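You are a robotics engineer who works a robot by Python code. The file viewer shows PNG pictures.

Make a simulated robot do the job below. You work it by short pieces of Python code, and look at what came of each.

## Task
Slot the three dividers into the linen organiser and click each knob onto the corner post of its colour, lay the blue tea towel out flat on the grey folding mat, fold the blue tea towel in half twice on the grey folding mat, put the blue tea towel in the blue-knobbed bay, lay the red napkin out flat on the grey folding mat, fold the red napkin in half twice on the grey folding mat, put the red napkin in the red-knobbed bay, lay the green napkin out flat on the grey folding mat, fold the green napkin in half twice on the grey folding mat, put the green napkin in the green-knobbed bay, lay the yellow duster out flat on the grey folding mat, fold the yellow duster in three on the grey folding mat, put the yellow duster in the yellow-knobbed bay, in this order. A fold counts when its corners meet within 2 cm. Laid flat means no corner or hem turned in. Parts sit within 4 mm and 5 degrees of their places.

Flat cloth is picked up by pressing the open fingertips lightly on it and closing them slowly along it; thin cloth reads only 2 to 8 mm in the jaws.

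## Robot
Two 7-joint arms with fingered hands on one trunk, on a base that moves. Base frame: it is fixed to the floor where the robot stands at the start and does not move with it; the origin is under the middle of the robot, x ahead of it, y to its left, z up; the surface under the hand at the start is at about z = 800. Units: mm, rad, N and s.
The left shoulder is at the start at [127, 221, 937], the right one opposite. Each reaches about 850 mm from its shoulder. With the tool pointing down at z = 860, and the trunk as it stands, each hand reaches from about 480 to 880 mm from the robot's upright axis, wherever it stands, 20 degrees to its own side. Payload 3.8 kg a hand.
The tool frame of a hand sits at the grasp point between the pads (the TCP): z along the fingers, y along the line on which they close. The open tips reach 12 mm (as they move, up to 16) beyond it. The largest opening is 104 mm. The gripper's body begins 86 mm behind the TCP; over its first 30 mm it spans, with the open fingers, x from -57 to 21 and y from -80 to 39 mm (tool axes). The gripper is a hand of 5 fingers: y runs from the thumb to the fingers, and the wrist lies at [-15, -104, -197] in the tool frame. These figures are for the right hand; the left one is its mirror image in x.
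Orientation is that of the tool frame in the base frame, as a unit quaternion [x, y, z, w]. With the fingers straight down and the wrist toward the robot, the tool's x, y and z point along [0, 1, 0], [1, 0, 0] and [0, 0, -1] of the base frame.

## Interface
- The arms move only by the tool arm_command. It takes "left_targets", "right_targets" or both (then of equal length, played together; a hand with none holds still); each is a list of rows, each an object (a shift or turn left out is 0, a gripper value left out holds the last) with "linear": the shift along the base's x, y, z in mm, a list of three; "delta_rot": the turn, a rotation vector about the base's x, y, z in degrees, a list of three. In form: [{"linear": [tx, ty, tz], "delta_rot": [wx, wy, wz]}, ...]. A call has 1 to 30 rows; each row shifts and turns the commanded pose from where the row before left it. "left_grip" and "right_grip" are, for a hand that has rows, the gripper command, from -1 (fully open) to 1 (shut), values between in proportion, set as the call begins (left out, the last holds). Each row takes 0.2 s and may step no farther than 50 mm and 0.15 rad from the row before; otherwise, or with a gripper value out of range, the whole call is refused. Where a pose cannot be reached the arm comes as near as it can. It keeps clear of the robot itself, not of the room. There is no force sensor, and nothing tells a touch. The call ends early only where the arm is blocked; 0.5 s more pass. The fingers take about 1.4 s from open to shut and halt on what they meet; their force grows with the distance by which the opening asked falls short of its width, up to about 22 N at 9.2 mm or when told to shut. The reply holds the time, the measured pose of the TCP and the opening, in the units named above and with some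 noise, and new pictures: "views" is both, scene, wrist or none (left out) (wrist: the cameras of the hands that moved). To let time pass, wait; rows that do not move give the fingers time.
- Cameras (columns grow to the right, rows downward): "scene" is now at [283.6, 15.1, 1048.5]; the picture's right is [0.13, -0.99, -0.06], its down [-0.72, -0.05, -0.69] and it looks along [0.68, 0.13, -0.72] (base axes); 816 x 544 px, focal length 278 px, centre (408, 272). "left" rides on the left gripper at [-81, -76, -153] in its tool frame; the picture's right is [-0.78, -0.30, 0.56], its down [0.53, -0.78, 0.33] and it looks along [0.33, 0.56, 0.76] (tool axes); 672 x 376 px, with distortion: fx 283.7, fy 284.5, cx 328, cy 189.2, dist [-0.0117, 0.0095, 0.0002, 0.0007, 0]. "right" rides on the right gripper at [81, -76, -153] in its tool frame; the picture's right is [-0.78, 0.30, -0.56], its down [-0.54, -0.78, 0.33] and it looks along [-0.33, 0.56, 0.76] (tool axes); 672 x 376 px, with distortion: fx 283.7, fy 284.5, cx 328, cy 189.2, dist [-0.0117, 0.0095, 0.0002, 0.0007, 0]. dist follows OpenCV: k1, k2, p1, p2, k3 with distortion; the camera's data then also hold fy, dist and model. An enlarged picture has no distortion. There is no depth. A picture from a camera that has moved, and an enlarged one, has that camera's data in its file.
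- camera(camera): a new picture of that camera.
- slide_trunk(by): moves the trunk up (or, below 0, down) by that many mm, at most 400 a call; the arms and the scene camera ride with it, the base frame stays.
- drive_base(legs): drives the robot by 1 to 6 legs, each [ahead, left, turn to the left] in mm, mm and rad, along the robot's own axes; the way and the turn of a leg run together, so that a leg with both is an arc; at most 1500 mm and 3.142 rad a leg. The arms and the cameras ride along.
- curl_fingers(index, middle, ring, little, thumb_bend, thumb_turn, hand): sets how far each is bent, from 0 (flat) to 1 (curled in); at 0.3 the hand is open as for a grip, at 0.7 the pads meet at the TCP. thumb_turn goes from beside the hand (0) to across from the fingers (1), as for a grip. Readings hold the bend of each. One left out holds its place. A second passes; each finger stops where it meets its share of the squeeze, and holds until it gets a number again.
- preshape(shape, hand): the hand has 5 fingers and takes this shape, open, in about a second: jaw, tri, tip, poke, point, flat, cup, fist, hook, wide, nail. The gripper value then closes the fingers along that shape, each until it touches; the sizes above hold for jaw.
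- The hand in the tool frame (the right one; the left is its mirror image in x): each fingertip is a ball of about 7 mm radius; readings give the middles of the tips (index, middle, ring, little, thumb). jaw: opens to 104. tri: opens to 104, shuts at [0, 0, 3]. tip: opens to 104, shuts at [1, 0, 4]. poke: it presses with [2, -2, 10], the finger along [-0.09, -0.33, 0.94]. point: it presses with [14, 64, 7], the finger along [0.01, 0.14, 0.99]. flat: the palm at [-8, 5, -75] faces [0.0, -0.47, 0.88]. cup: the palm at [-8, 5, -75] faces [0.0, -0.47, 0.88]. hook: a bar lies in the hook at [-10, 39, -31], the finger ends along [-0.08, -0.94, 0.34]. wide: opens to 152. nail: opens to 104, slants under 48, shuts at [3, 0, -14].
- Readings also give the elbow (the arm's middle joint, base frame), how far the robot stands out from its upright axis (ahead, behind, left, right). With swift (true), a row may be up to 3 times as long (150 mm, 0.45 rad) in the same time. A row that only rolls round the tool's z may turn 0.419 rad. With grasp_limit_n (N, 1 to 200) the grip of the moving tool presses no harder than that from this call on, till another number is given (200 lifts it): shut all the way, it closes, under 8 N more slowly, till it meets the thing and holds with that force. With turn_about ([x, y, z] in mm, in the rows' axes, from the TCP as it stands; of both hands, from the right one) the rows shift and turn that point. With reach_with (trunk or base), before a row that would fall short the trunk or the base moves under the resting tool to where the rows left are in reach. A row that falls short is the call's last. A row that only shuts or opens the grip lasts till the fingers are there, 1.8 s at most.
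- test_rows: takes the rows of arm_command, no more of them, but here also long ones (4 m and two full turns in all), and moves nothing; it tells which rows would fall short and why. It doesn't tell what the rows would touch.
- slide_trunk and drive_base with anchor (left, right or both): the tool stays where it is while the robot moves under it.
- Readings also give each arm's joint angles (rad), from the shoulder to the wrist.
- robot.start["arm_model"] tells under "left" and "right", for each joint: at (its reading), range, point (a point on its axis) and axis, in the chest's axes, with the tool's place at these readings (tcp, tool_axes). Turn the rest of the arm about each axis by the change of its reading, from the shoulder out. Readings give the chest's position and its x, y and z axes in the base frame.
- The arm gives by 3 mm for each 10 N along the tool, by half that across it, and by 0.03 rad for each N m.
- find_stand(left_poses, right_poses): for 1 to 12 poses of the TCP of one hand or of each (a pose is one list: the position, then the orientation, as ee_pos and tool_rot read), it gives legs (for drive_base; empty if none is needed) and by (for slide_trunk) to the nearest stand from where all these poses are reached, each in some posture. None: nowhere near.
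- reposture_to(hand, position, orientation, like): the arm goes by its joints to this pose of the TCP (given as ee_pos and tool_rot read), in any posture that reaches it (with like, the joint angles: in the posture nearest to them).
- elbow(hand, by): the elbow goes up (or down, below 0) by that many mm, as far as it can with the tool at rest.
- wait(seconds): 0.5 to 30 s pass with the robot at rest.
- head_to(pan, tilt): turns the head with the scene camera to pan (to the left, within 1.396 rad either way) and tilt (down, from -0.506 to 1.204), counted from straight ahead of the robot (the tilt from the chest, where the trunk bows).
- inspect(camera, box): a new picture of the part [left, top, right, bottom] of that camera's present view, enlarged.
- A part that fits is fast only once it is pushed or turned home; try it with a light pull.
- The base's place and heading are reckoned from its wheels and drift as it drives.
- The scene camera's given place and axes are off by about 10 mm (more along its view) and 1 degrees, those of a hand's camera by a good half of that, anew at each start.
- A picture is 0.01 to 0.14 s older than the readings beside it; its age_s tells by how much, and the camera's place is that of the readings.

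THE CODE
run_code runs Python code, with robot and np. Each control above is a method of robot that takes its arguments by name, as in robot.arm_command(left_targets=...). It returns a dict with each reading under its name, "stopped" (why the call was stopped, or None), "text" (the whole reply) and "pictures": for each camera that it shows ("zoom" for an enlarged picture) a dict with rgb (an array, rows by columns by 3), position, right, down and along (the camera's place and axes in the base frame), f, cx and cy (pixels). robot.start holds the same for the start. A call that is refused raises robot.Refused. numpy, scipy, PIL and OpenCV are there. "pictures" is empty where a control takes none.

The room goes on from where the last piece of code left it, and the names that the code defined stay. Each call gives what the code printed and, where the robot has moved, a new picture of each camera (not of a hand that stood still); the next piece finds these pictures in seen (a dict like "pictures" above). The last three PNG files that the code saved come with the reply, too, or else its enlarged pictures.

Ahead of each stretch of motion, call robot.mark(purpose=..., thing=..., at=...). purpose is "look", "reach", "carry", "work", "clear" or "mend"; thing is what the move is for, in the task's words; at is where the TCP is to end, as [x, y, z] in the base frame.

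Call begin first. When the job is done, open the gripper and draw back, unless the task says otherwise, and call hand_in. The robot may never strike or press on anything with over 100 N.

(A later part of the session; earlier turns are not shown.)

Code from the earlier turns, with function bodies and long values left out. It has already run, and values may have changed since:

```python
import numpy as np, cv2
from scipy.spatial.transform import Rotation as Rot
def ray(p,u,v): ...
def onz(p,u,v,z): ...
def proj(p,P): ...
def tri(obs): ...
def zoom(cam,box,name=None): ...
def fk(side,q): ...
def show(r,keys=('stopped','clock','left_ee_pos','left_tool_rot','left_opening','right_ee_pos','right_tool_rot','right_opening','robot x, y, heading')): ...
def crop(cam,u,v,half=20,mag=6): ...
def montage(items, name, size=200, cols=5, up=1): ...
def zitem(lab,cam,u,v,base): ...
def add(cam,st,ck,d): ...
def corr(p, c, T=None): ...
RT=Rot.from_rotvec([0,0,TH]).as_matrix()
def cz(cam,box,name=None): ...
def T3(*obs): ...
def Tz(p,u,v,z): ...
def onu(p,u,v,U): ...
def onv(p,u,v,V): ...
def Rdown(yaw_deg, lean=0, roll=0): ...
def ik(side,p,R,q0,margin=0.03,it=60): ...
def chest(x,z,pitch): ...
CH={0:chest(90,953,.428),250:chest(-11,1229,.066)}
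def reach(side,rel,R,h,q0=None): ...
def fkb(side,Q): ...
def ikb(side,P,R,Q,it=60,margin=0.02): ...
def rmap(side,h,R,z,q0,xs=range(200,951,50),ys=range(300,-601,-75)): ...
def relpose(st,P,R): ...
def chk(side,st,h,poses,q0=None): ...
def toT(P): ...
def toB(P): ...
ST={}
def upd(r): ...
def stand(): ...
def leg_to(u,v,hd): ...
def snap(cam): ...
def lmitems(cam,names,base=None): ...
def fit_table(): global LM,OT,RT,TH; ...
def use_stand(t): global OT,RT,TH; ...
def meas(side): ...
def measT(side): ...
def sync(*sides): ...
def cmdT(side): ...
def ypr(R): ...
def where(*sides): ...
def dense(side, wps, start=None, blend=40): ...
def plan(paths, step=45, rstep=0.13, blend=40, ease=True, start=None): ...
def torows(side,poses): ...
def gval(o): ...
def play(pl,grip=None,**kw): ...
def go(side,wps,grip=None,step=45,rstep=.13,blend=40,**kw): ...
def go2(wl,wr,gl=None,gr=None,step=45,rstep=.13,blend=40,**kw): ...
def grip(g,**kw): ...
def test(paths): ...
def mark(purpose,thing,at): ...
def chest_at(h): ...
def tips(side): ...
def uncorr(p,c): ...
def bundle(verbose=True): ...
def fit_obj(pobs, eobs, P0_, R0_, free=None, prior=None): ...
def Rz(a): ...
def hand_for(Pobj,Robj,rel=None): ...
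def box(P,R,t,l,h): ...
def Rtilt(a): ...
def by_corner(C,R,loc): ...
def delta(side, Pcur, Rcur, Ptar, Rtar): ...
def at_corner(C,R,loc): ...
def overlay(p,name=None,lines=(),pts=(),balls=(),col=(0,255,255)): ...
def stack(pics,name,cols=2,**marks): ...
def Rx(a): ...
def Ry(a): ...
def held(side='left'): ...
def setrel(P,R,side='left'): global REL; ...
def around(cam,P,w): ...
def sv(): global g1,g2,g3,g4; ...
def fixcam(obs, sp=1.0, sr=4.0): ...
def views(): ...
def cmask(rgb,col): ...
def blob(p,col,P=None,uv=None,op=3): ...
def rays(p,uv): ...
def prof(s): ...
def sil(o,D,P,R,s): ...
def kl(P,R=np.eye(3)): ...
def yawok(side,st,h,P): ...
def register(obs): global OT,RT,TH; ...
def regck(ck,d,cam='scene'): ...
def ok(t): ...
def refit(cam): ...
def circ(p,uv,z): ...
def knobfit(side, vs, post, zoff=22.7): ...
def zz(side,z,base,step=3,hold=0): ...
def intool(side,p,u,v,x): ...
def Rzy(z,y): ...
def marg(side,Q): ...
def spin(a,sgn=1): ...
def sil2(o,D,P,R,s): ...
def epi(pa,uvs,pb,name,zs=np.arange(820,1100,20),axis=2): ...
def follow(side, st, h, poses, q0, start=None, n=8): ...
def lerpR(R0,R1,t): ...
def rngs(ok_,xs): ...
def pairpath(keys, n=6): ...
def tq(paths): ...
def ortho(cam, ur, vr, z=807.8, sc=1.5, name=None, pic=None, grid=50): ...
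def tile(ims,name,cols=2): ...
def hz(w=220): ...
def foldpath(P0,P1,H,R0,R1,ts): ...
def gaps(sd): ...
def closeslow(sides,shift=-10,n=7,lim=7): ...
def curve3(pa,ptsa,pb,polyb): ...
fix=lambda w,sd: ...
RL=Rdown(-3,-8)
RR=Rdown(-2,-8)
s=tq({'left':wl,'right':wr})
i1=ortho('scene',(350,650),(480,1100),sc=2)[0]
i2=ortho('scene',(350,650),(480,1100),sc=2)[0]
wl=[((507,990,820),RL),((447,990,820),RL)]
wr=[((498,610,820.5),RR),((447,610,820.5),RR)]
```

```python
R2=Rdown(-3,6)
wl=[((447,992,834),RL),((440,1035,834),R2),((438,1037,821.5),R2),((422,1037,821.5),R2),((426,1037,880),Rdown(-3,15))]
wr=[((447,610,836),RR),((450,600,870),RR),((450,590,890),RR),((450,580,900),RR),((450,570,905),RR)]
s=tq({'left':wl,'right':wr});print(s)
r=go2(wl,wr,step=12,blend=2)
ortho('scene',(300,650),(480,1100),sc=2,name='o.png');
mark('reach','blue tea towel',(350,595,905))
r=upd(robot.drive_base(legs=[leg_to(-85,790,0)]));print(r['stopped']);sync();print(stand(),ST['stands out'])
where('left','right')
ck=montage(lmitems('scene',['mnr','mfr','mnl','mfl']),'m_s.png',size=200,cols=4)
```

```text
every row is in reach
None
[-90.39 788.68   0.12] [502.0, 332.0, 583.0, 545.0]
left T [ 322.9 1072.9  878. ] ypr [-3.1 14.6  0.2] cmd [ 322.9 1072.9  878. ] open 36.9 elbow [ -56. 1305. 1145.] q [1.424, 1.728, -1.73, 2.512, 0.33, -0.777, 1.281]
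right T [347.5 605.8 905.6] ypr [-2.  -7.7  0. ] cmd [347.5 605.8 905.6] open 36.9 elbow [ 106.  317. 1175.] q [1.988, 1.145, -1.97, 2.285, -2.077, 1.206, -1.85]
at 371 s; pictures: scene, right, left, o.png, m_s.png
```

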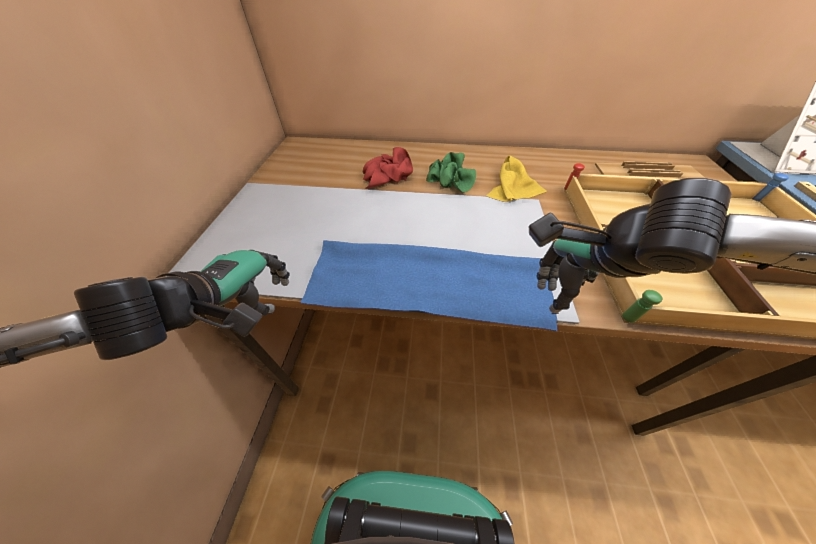

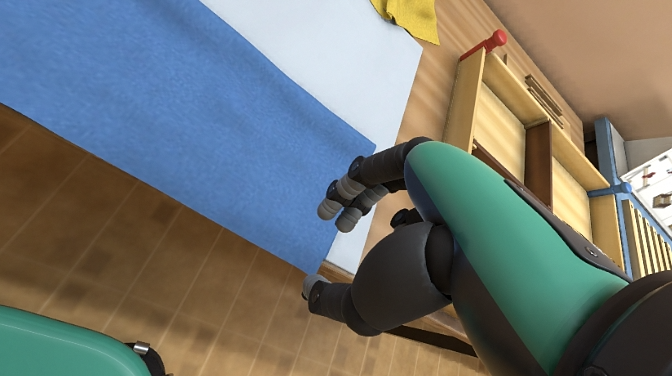

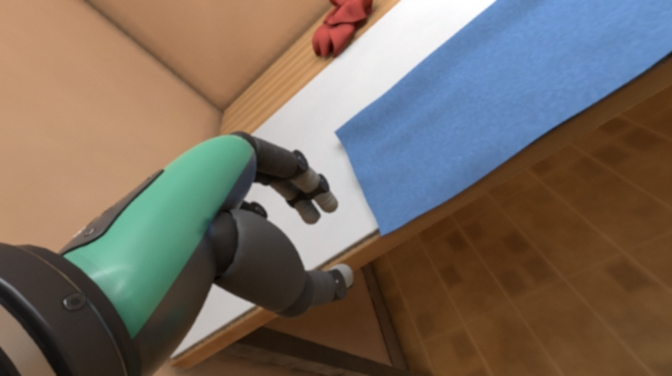

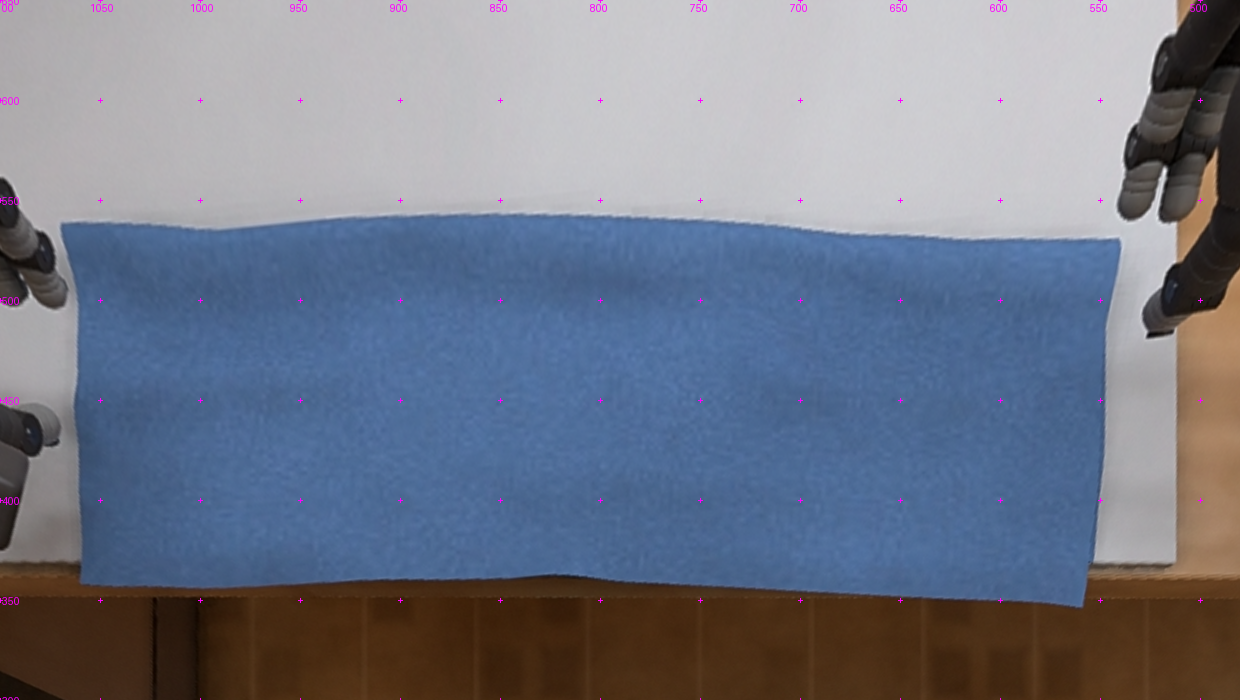

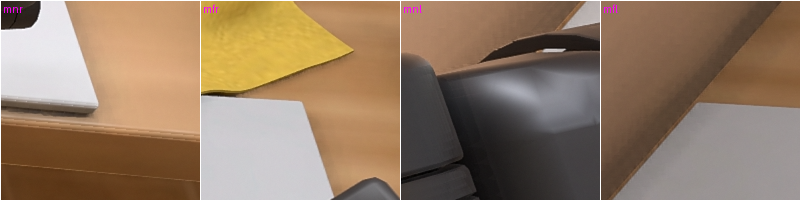

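```python
regck(ck,dict(mnr=(98,105),mfr=(302,101),mfl=(697,101)))
st=stand()
for q0 in ([1.5,1.3,-1.7,2.2,0.5,-0.85,1.3],[1.5,1.3,-1.5,2.2,0.9,-0.85,1.3]):
    e,Q,el=chk('right',st,175,[((362,580,880),Rdown(0,25)),((365,580,812),Rdown(0,25)),((600,575,960),Rdown(0,10))],np.array(q0));print(e,Q,el)
for y in (-90,-45,0,45,90,120):
    e,Q,el=chk('right',st,175,[((480,600,830),Rdown(y,0))],np.array([1.5,1.3,-1.7,2.2,0.5,-0.85,1.3]));e2,Q2,el2=chk('left',st,175,[((480,2*st[1]-600,830),Rdown(-y,0))],np.array([1.5,1.3,-1.7,2.2,0.5,-0.85,1.3]));print(y,e,Q,e2,Q2)
```

```text
shift [-1.84  1.07 -0.98] res [ 0.3 -0.1 -0.8  0.5  0.5  0.2] stand [-88.79 787.52   0.18]
[0. 0. 0.] [[ 1.35  1.38 -1.76  2.48 -0.06 -1.11  1.64]
 [ 1.22  1.27 -1.82  2.33 -0.28 -1.08  1.78]
 [ 1.72  0.8  -1.61  1.47  0.97 -0.93  0.89]] [[ 127.34 -502.11 1113.53]
 [ 146.59 -491.61 1087.92]
 [ 275.45 -409.25 1147.85]]
[0. 0. 0.] [[ 1.27  1.38 -1.67  2.48 -0.06 -1.1   1.62]
 [ 1.13  1.28 -1.73  2.33 -0.28 -1.08  1.75]
 [ 1.64  0.8  -1.51  1.47  0.94 -0.97  0.86]] [[ 124.96 -502.23 1109.59]
 [ 141.92 -492.03 1082.71]
 [ 275.13 -409.14 1134.93]]
-90 [0.] [[ 1.38  0.41 -1.42  1.27  0.83 -1.97  2.34]] [0.] [[ 1.38  0.4  -1.42  1.26  0.83 -1.97  2.34]]
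-45 [0.] [[ 1.46  0.69 -1.59  1.67  0.73 -1.58  1.85]] [0.] [[ 1.46  0.68 -1.59  1.67  0.73 -1.57  1.84]]
0 [0.] [[ 1.54  0.92 -1.7   1.81  0.79 -0.99  1.16]] [0.] [[ 1.54  0.91 -1.7   1.8   0.8  -0.99  1.16]]
45 [0.] [[ 1.67  0.95 -1.85  1.61  1.65 -0.61 -0.19]] [0.] [[ 1.67  0.94 -1.85  1.6   1.65 -0.61 -0.2 ]]
90 [0.] [[ 1.56  0.75 -1.69  1.16  2.21 -1.11 -1.38]] [0.] [[ 1.56  0.73 -1.69  1.15  2.21 -1.12 -1.38]]
120 [0.] [[ 1.55  0.49 -1.69  0.76  2.24 -1.53 -1.9 ]] [0.] [[ 1.55  0.47 -1.69  0.75  2.24 -1.53 -1.91]]
at 371 s; pictures: none, as the robot has not moved
```

```python
Pt=np.array([385,590,915.]);Rt=Rdown(0,22)
e,Q,el=chk('right',st,175,[(Pt,Rt)],np.array([1.5,1.3,-1.7,2.2,0.3,-0.95,1.4]));print(e,Q)
q0=np.array(ST['right_joint angles']);c,M=CH[175]
p,RRm,pts,ax=fkb('right',np.array([q0+(Q[0]-q0)*t for t in np.linspace(0,1,9)]))
P=p@M.T+c+[st[0],st[1],0];cam=(p+RRm@np.array([81,-76,-153.]))@M.T+c+[st[0],st[1],0];print(np.c_[P,cam].round())
print(RT)
```

```text
[0.] [[ 1.49  1.32 -1.69  2.45  0.22 -1.13  1.51]]
[[ 349.  602.  906.  297.  684. 1069.]
 [ 311.  696.  917.  318.  683. 1106.]
 [ 299.  763.  968.  347.  650. 1112.]
 [ 319.  787. 1025.  357.  609. 1076.]
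 [ 360.  772. 1060.  333.  589. 1020.]
 [ 400.  732. 1057.  285.  603.  981.]
 [ 421.  682. 1023.  243.  638.  979.]
 [ 416.  633.  970.  234.  667. 1005.]
 [ 384.  589.  915.  257.  670. 1028.]]
[[ 0.96  0.29  0.  ]
 [-0.29  0.96 -0.  ]
 [-0.    0.    1.  ]]
at 371 s; pictures: none, as the robot has not moved
```

```python
mark('reach','blue tea towel',Pt)
r=upd(robot.reposture_to(hand='right',position=list(map(float,toB(Pt))),orientation=list(map(float,Rot.from_matrix(RT@Rt).as_quat())),like=list(map(float,Q[0]))));print(r['stopped']);sync('right')
where('right')
RL=Rdown(0,25);RR=Rdown(0,25)
def tcp_for_thumb(T,R,op): return np.array(T,float)-R@np.array([0,-(op/2+7.5),2.7])
wl=[(tcp_for_thumb((335,1040,835),RL,50),RL),(tcp_for_thumb((338,1040,798),RL,50),RL)]
wr=[(tcp_for_thumb((328,578,835),RR,50),RR),(tcp_for_thumb((328,578,797),RR,50),RR)]
print(wl[1][0],wr[1][0])
s=tq({'left':wl,'right':wr});print(s)
if 'every' in s:
    r=go2(wl,wr,gl=50,gr=50,step=25,blend=15)
    where('left','right')
    def thumb(sd): return toT(tips(sd)[4])
    print(thumb('left'),thumb('right'))
    bl=[(t,7) for sd in('left','right') for t in tips(sd)[[0,1,4]]]
    stack(hz(260)+[around('scene',(360,1040,808),80),around('scene',(355,578,808),80)],'cur.png',2,balls=bl)
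```

```text
None
right T [387.  589.7 915.1] ypr [-0.1 22.3  0. ] cmd [387.  589.7 915.1] open 36.9 elbow [  58.  290. 1116.] q [1.388, 1.333, -1.592, 2.454, 0.216, -1.133, 1.484]
[ 366.31 1040.    814.18] [356.31 578.   813.18]
every row is in reach
left T [ 368.8 1038.1  814.5] ypr [-0.  25.  -0.1] cmd [ 366.3 1040.   814.2] open 49.6 elbow [  31. 1295. 1109.] q [1.267, 1.398, -1.861, 2.313, -0.297, -0.939, 1.801]
right T [355.9 578.4 813.5] ypr [-0.2 24.4  0.1] cmd [356.3 578.  813.2] open 49.2 elbow [  47.  295. 1088.] q [1.11, 1.312, -1.724, 2.36, -0.286, -1.073, 1.754]
[ 339.55 1038.4   797.96] [327.38 577.48 797.78]
at 377 s; pictures: scene, right, left, cur.png
```

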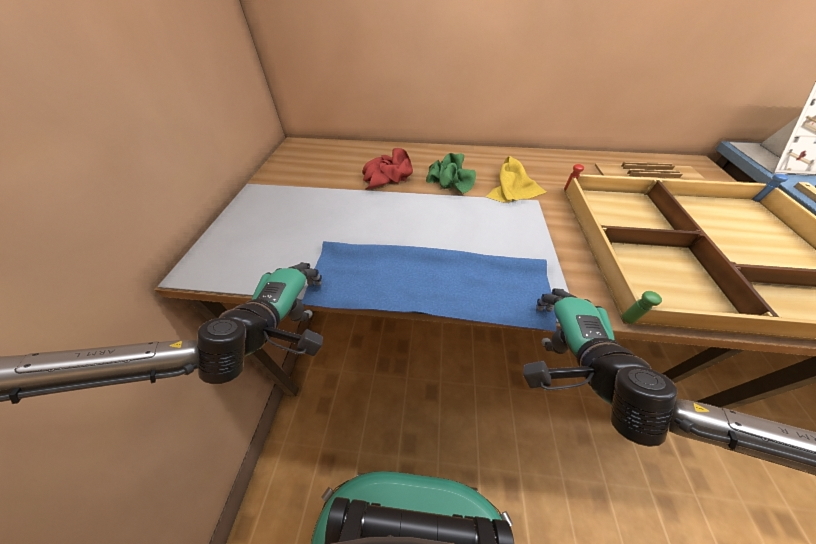

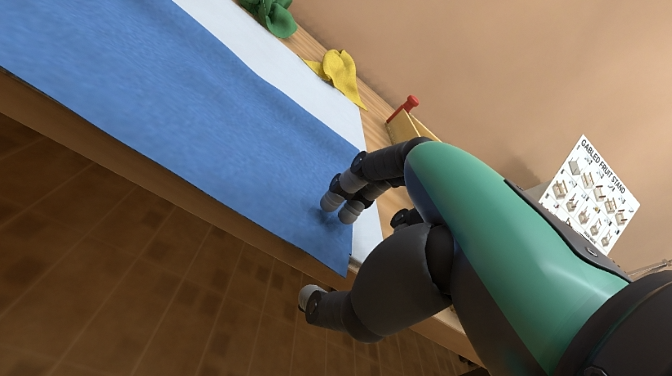

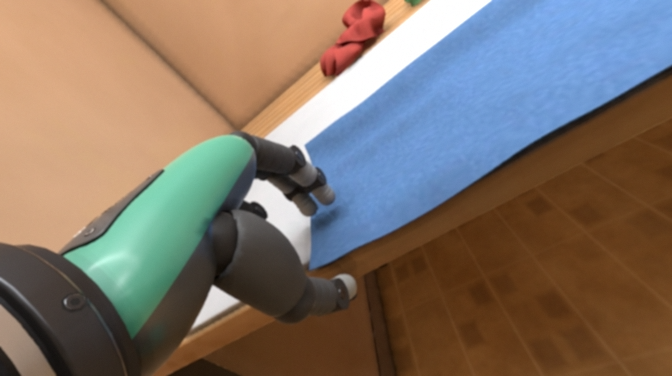

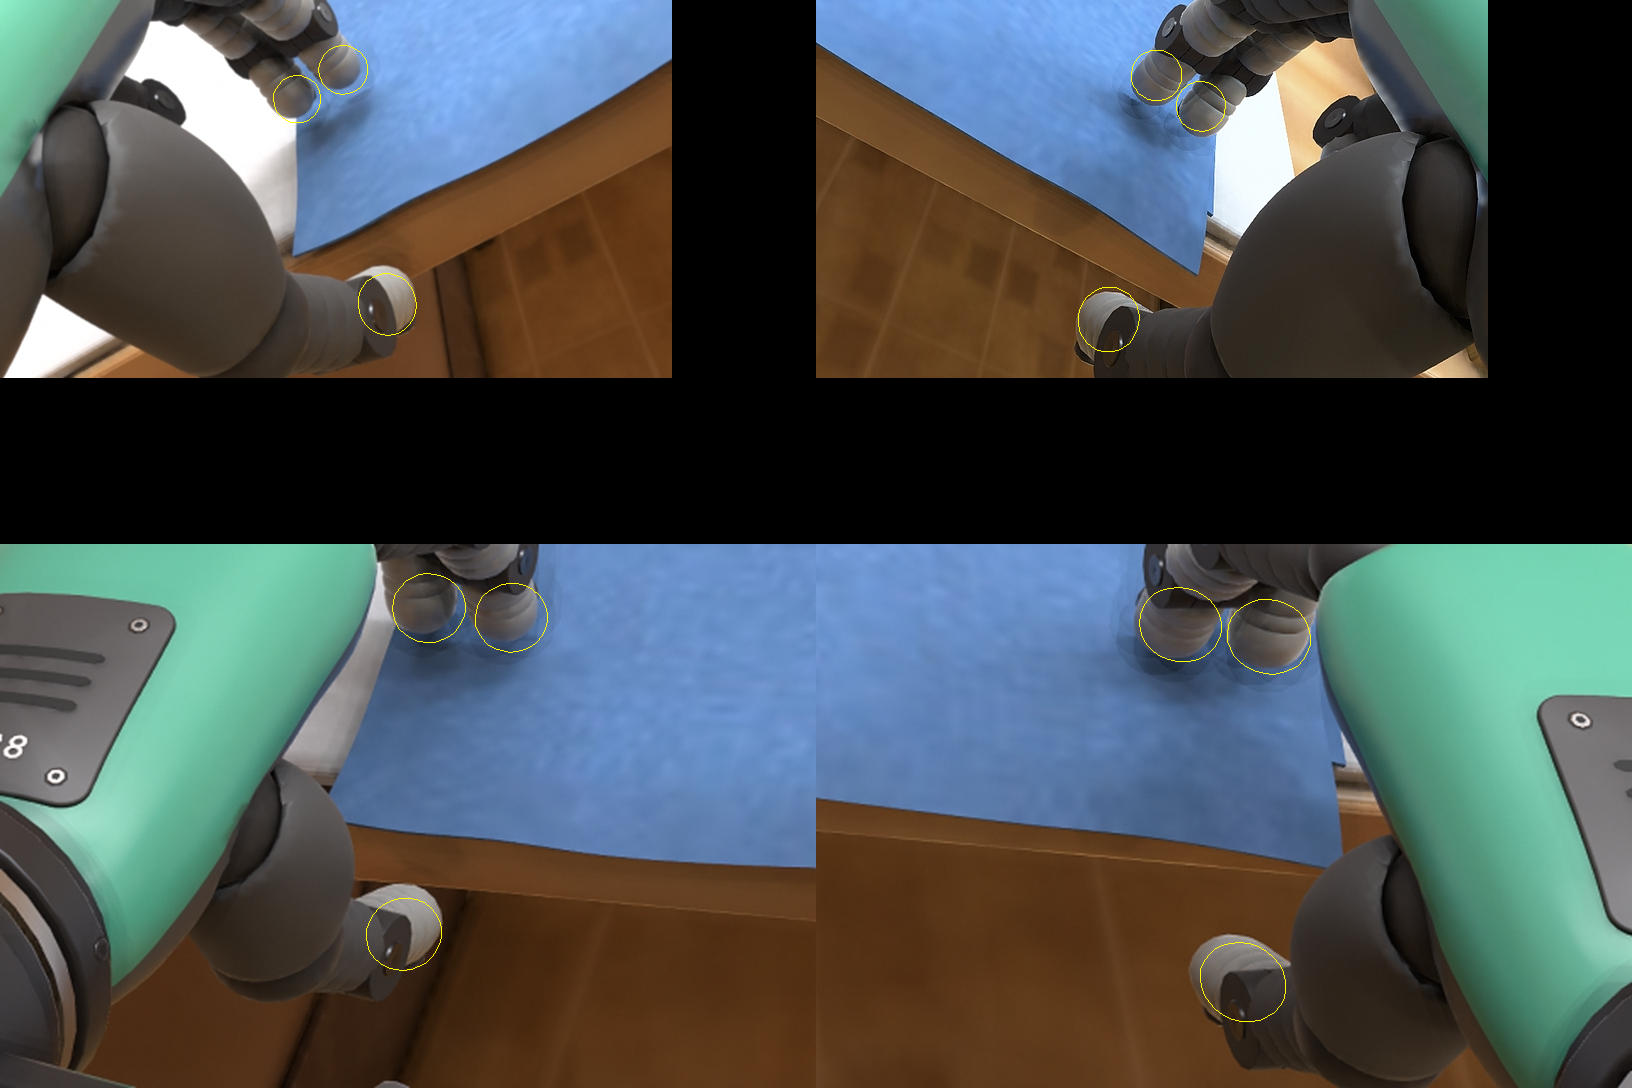

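```python
TL=[(350,1039,797),(351,1039,804),(355,1039,812),(362,1039,818),(370,1039,821)]
TR=[(349,577,797),(350,577,804),(352,577,812),(356,577,818),(360,577,821)]
wl=[(tcp_for_thumb(t,RL,50),RL) for t in TL];wr=[(tcp_for_thumb(t,RR,50),RR) for t in TR]
mark('work','blue tea towel',wr[-1][0])
r=go2(wl,wr,step=6,blend=2)
print(thumb('left'),thumb('right'))
stack(hz(260)+[around('scene',(370,1040,808),80),around('scene',(360,578,808),80)],'cur.png',2)
```

```text
[ 370.22 1039.    819.66] [357.63 577.75 820.48]
at 380 s; pictures: scene, right, left, cur.png
```

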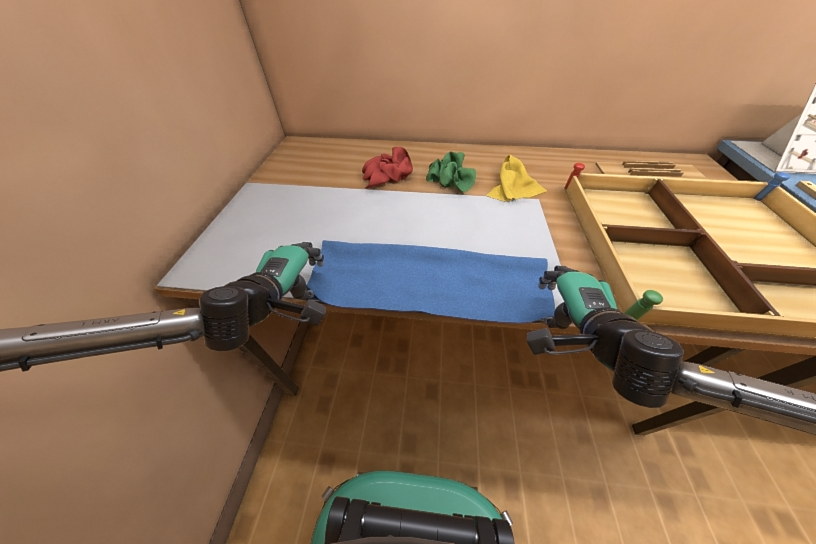

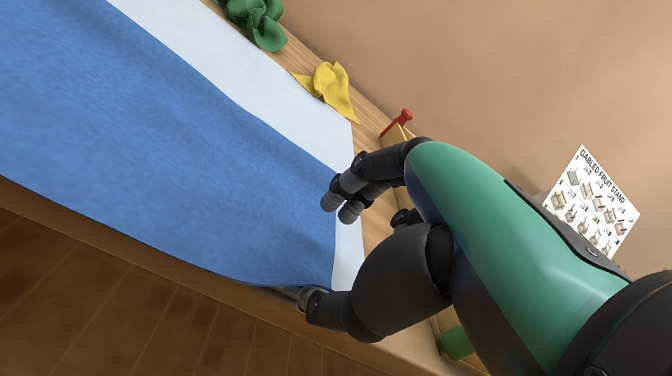

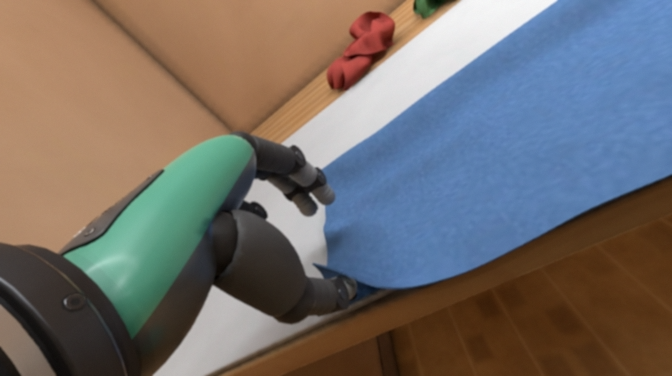

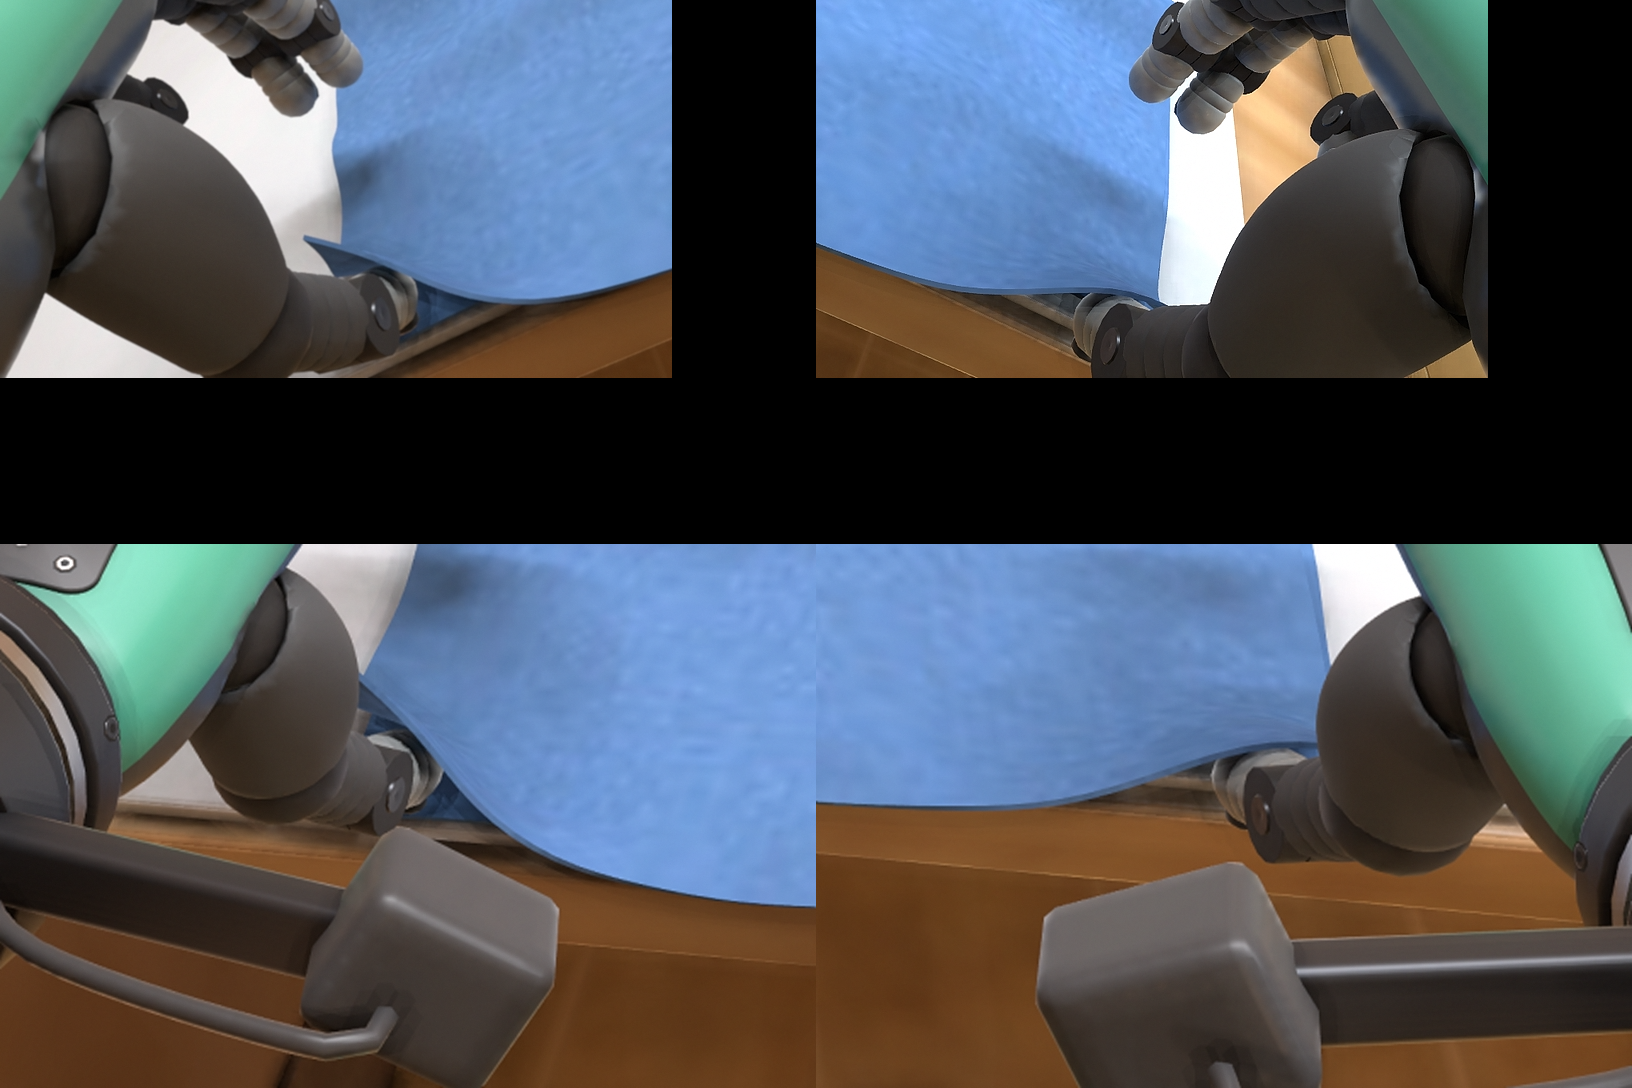

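```python
def closeon(T,Rs,op0,n=8,lim=7):
    pl={}
    for sd in T:
        P0,R0=cmdT(sd);P1=tcp_for_thumb(T[sd],Rs[sd],0)
        pl[sd]=[(P0+(P1-P0)*(i+1)/n,lerpR(R0,Rs[sd],(i+1)/n)) for i in range(n)]
    return play(pl,{sd:0 for sd in T},grasp_limit_n=lim)
r=closeon({'left':(375,1039,819),'right':(366,577,818.5)},{'left':RL,'right':RR},50,n=9)
upd(robot.wait(seconds=0.5))
where('left','right');print(gaps('left'),gaps('right'))
stack(hz(240),'cur.png',2)
ortho('scene',(300,650),(480,1100),sc=2,name='o.png');
```

```text
left T [ 380.9 1040.   823.5] ypr [ 0.1 25.  -0.3] cmd [ 380.7 1039.   824.6] open 0.2 elbow [  34. 1293. 1108.] q [1.279, 1.396, -1.812, 2.304, -0.227, -0.92, 1.754]
right T [369.9 577.3 825.1] ypr [-0.2 24.4  0.1] cmd [371.7 577.  824.1] open 0.0 elbow [  51.  294. 1089.] q [1.194, 1.309, -1.742, 2.353, -0.213, -1.058, 1.724]
[16.7 15.7] [13.6 14.9]
at 383 s; pictures: scene, right, left, cur.png, o.png
```

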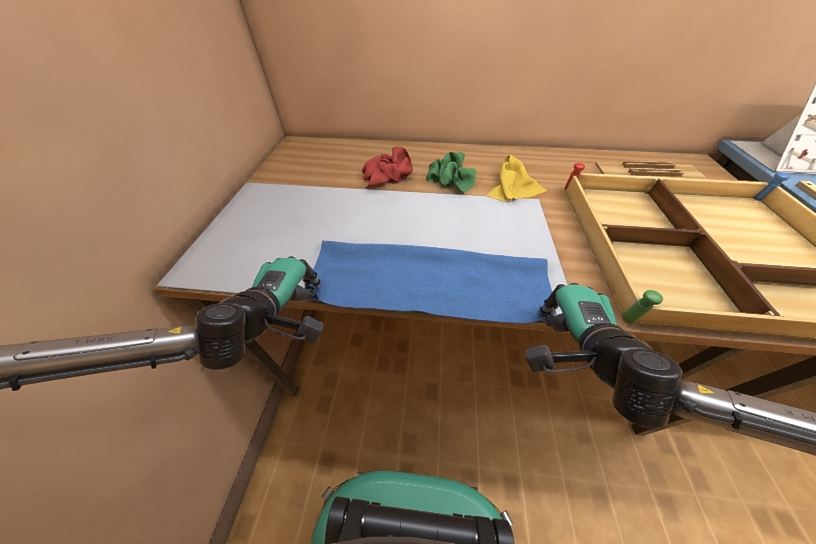

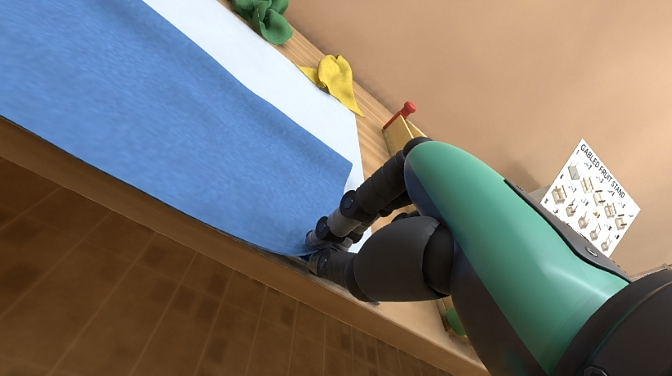

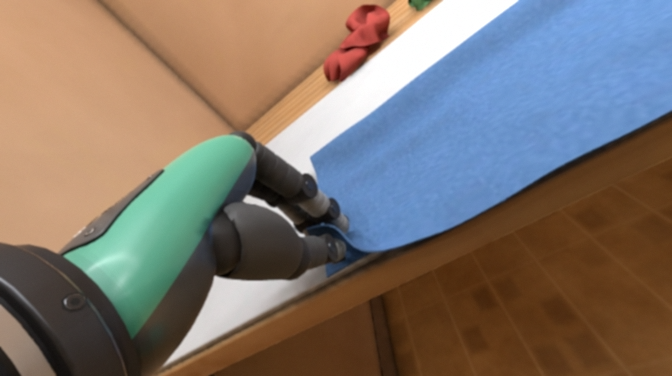

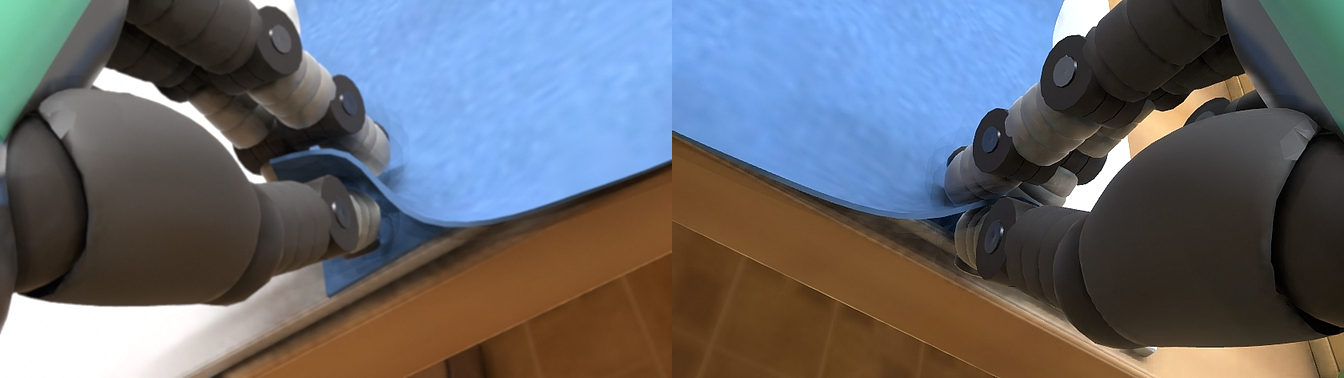

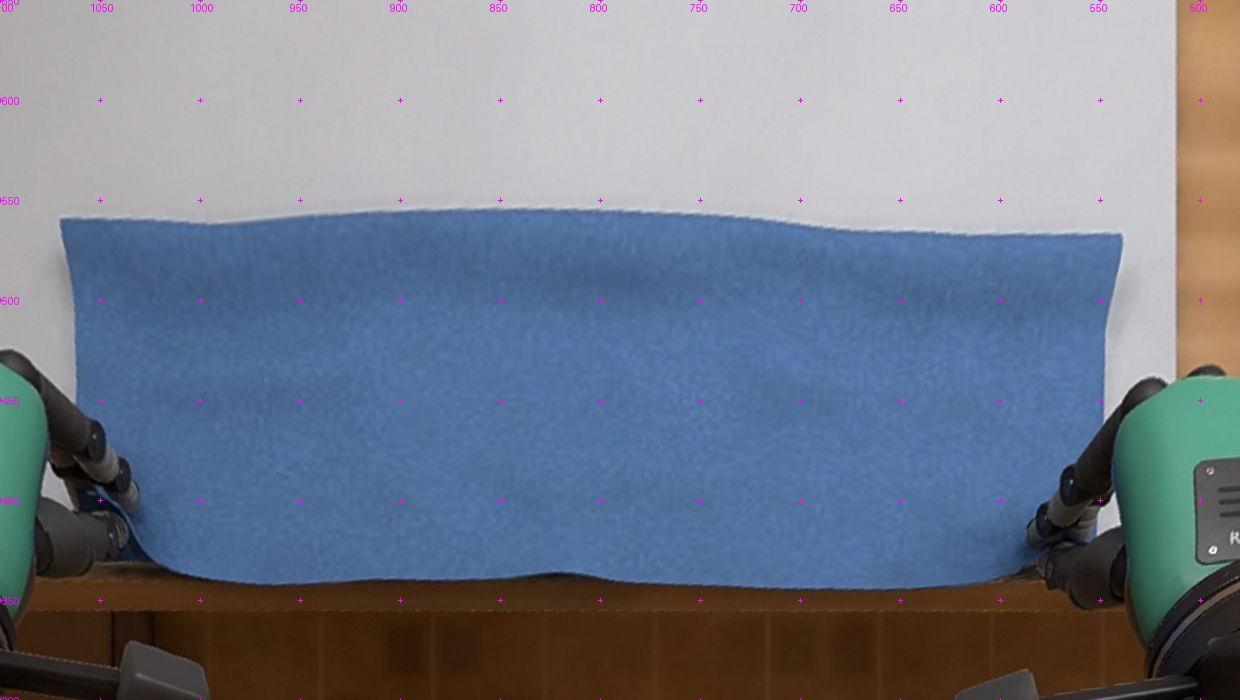

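```python
RL=Rdown(0,22);RR=Rdown(0,22)
wl=[((420,1041,880),RL),((520,1040,965),RL),((640,1040,975),RL)]
wr=[((412,573,886),RR),((518,571,972),RR),((640,571,982),RR)]
s=tq({'left':wl,'right':wr});print(s)
mark('work','blue tea towel',wr[-1][0])
r=go2(wl,wr,step=22,blend=40,grasp_limit_n=12)
where('left','right');print(gaps('left'),gaps('right'))
ortho('scene',(330,650),(480,1100),sc=2,name='o.png');
```

```text
every row is in reach
left T [ 639.3 1039.4  974.1] ypr [ 0.  21.8 -0.2] cmd [ 640. 1040.  975.] open 0.2 elbow [ 181. 1209. 1149.] q [1.726, 0.836, -1.676, 1.417, 0.798, -0.707, 0.991]
right T [638.  568.7 981.2] ypr [-0.1 21.8 -0.2] cmd [640. 571. 982.] open 0.0 elbow [ 190.  380. 1134.] q [1.642, 0.798, -1.532, 1.445, 0.726, -0.81, 0.988]
[15.9 12.4] [13.9 15.4]
at 387 s; pictures: scene, right, left, o.png
```

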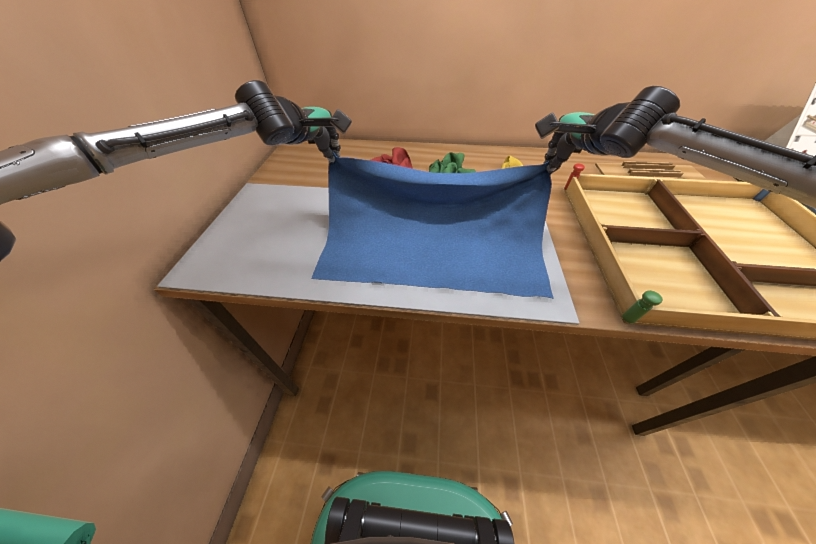

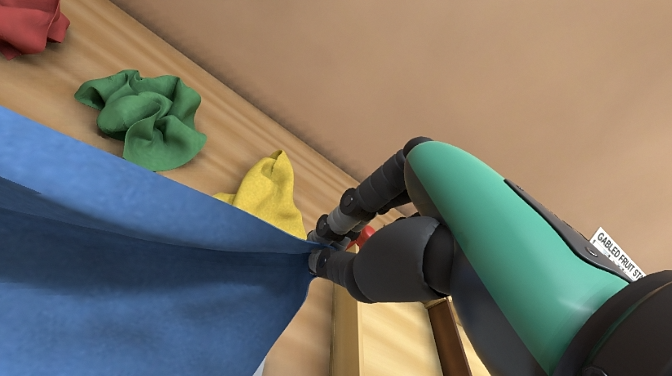

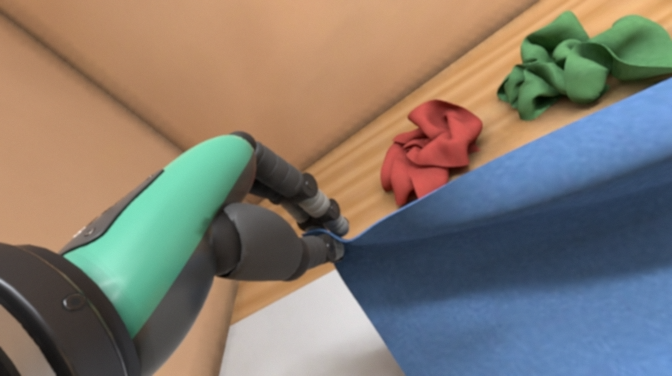

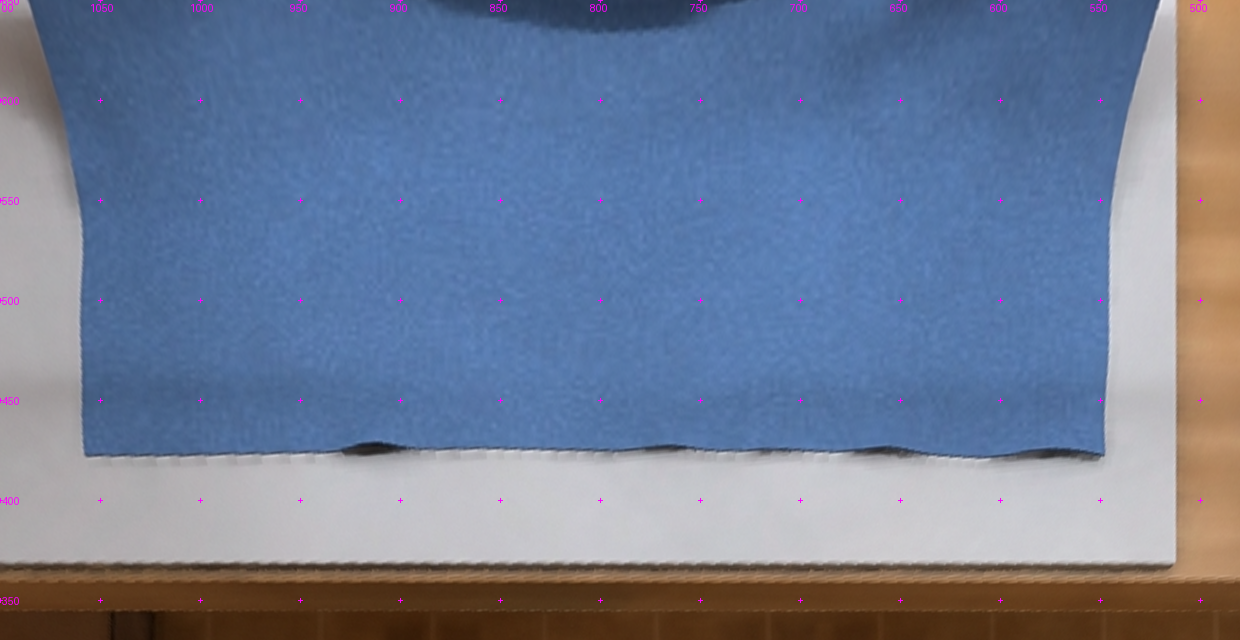

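```python
wl=[((600,1042,975),RL),((566,1042,955),RL),((491,1042,880),RL)]
wr=[((600,567,982),RR),((564,566,962),RR),((489,566,887),RR)]
r=go2(wl,wr,step=18,blend=20)
where('left','right');print(gaps('left'),gaps('right'))
stack(hz(330),'cur.png',2)
ortho('scene',(350,680),(480,1100),sc=2,name='o.png');
```

```text
left T [ 491.5 1042.5  879.1] ypr [-0.  21.7 -0.1] cmd [ 491. 1042.  880.] open 0.2 elbow [  88. 1273. 1117.] q [1.463, 1.204, -1.667, 2.014, 0.284, -0.82, 1.412]
right T [488.5 564.8 887.3] ypr [-0.1 21.8 -0.2] cmd [489. 566. 887.] open 0.0 elbow [ 102.  313. 1105.] q [1.395, 1.159, -1.571, 2.054, 0.284, -0.92, 1.395]
[15.9 12.4] [13.9 15.4]
at 391 s; pictures: scene, right, left, cur.png, o.png
```

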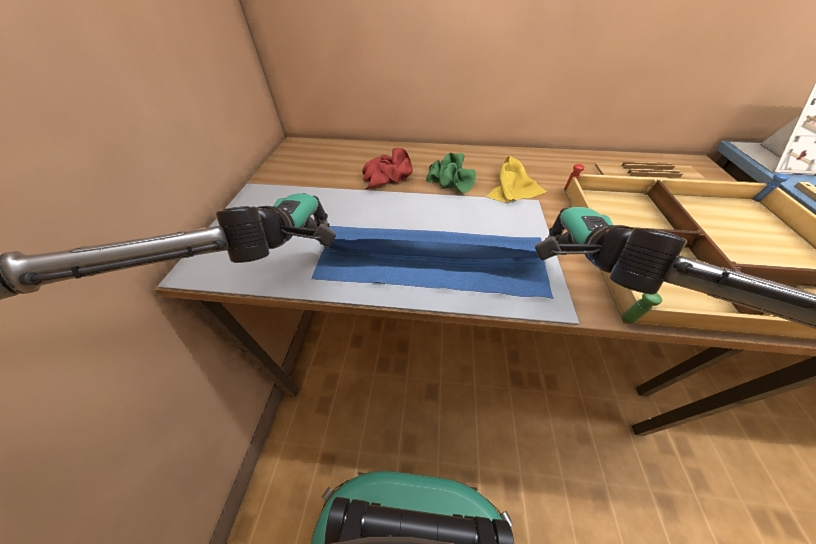

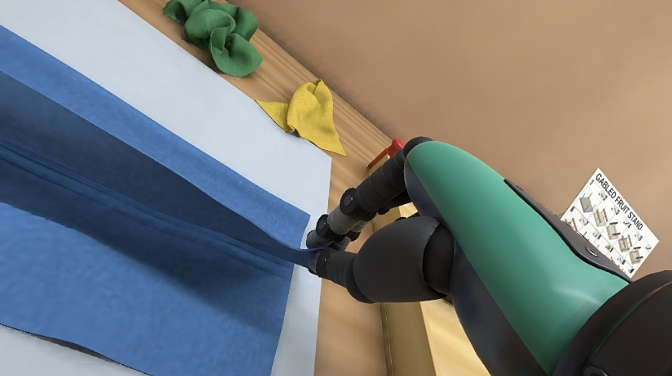

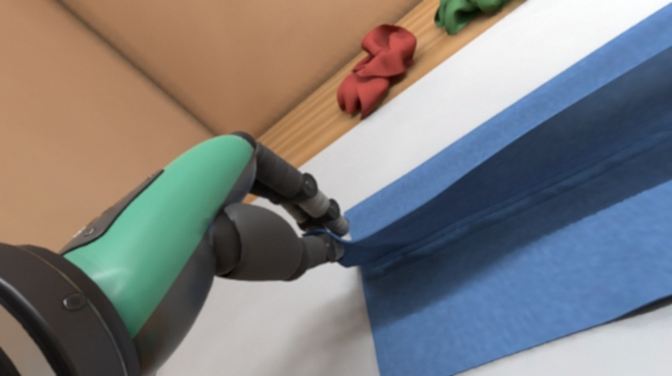

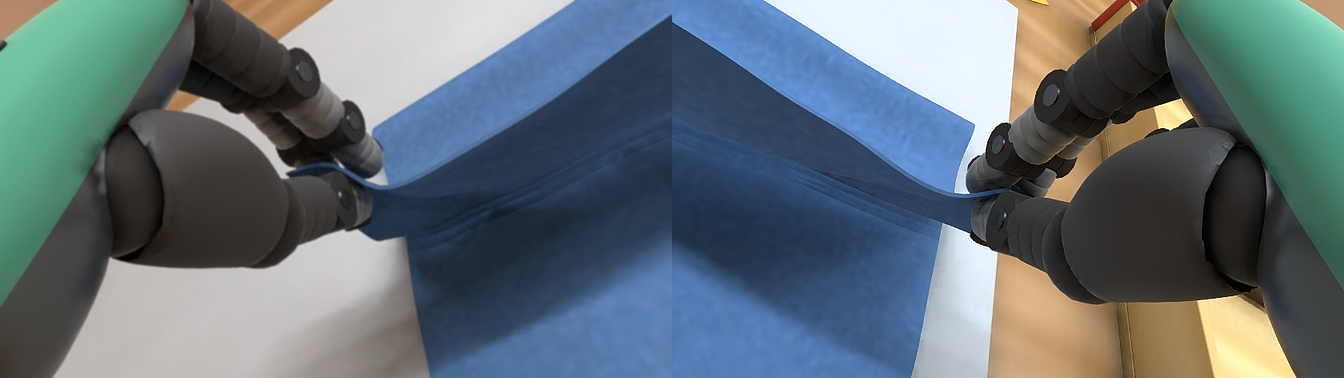

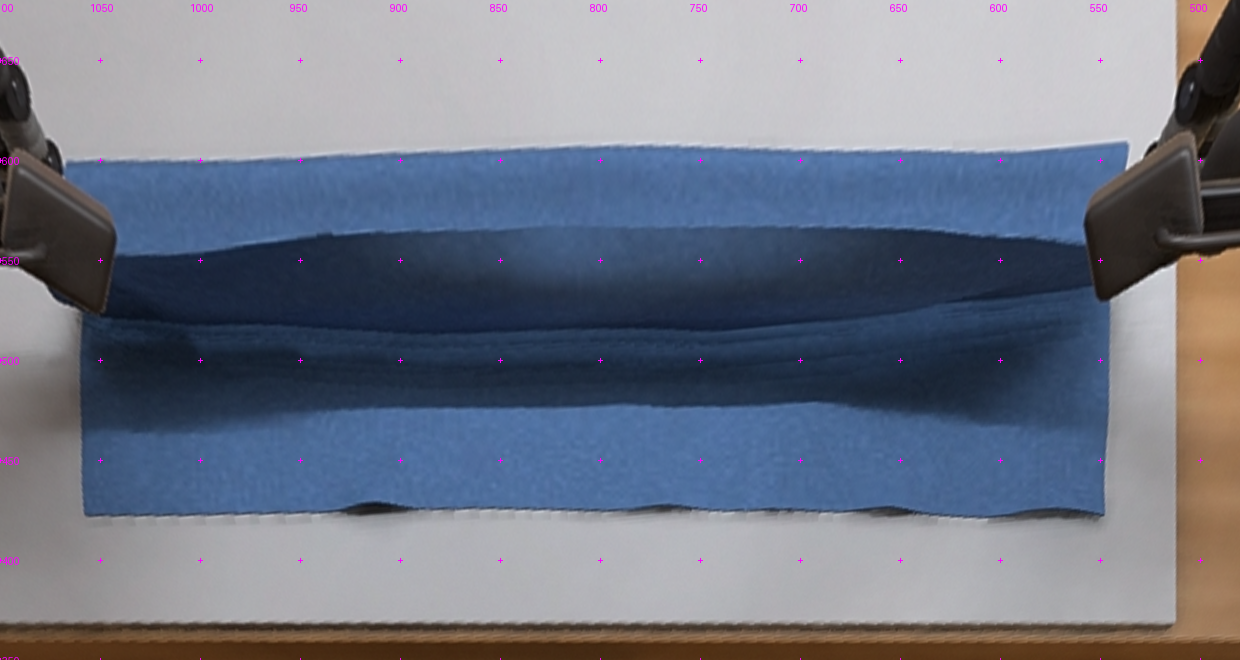

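```python
RL=Rdown(0,28);RR=Rdown(0,28)
wl=[((466,1044,857),RL),((446,1043,832),RL),((442,1042,826),RL)]
wr=[((460,563,863),RR),((437,563,833),RR),((432,564,826),RR)]
print(tq({'left':wl,'right':wr}))
r=go2(wl,wr,step=12,blend=10)
where('left','right')
stack(hz(330),'cur.png',2)
ortho('scene',(350,680),(480,1100),sc=2,name='o.png');
```

```text
every row is in reach
left T [ 440.9 1041.1  823.9] ypr [ 0.  27.8 -0.2] cmd [ 442. 1042.  826.] open 0.2 elbow [  67. 1281. 1094.] q [1.302, 1.269, -1.765, 2.119, -0.206, -0.864, 1.766]
right T [431.2 563.8 825.7] ypr [-0.1 27.6  0. ] cmd [432. 564. 826.] open 0.0 elbow [  69.  303. 1080.] q [1.182, 1.234, -1.653, 2.169, -0.202, -0.951, 1.719]
at 393 s; pictures: scene, right, left, cur.png, o.png
```

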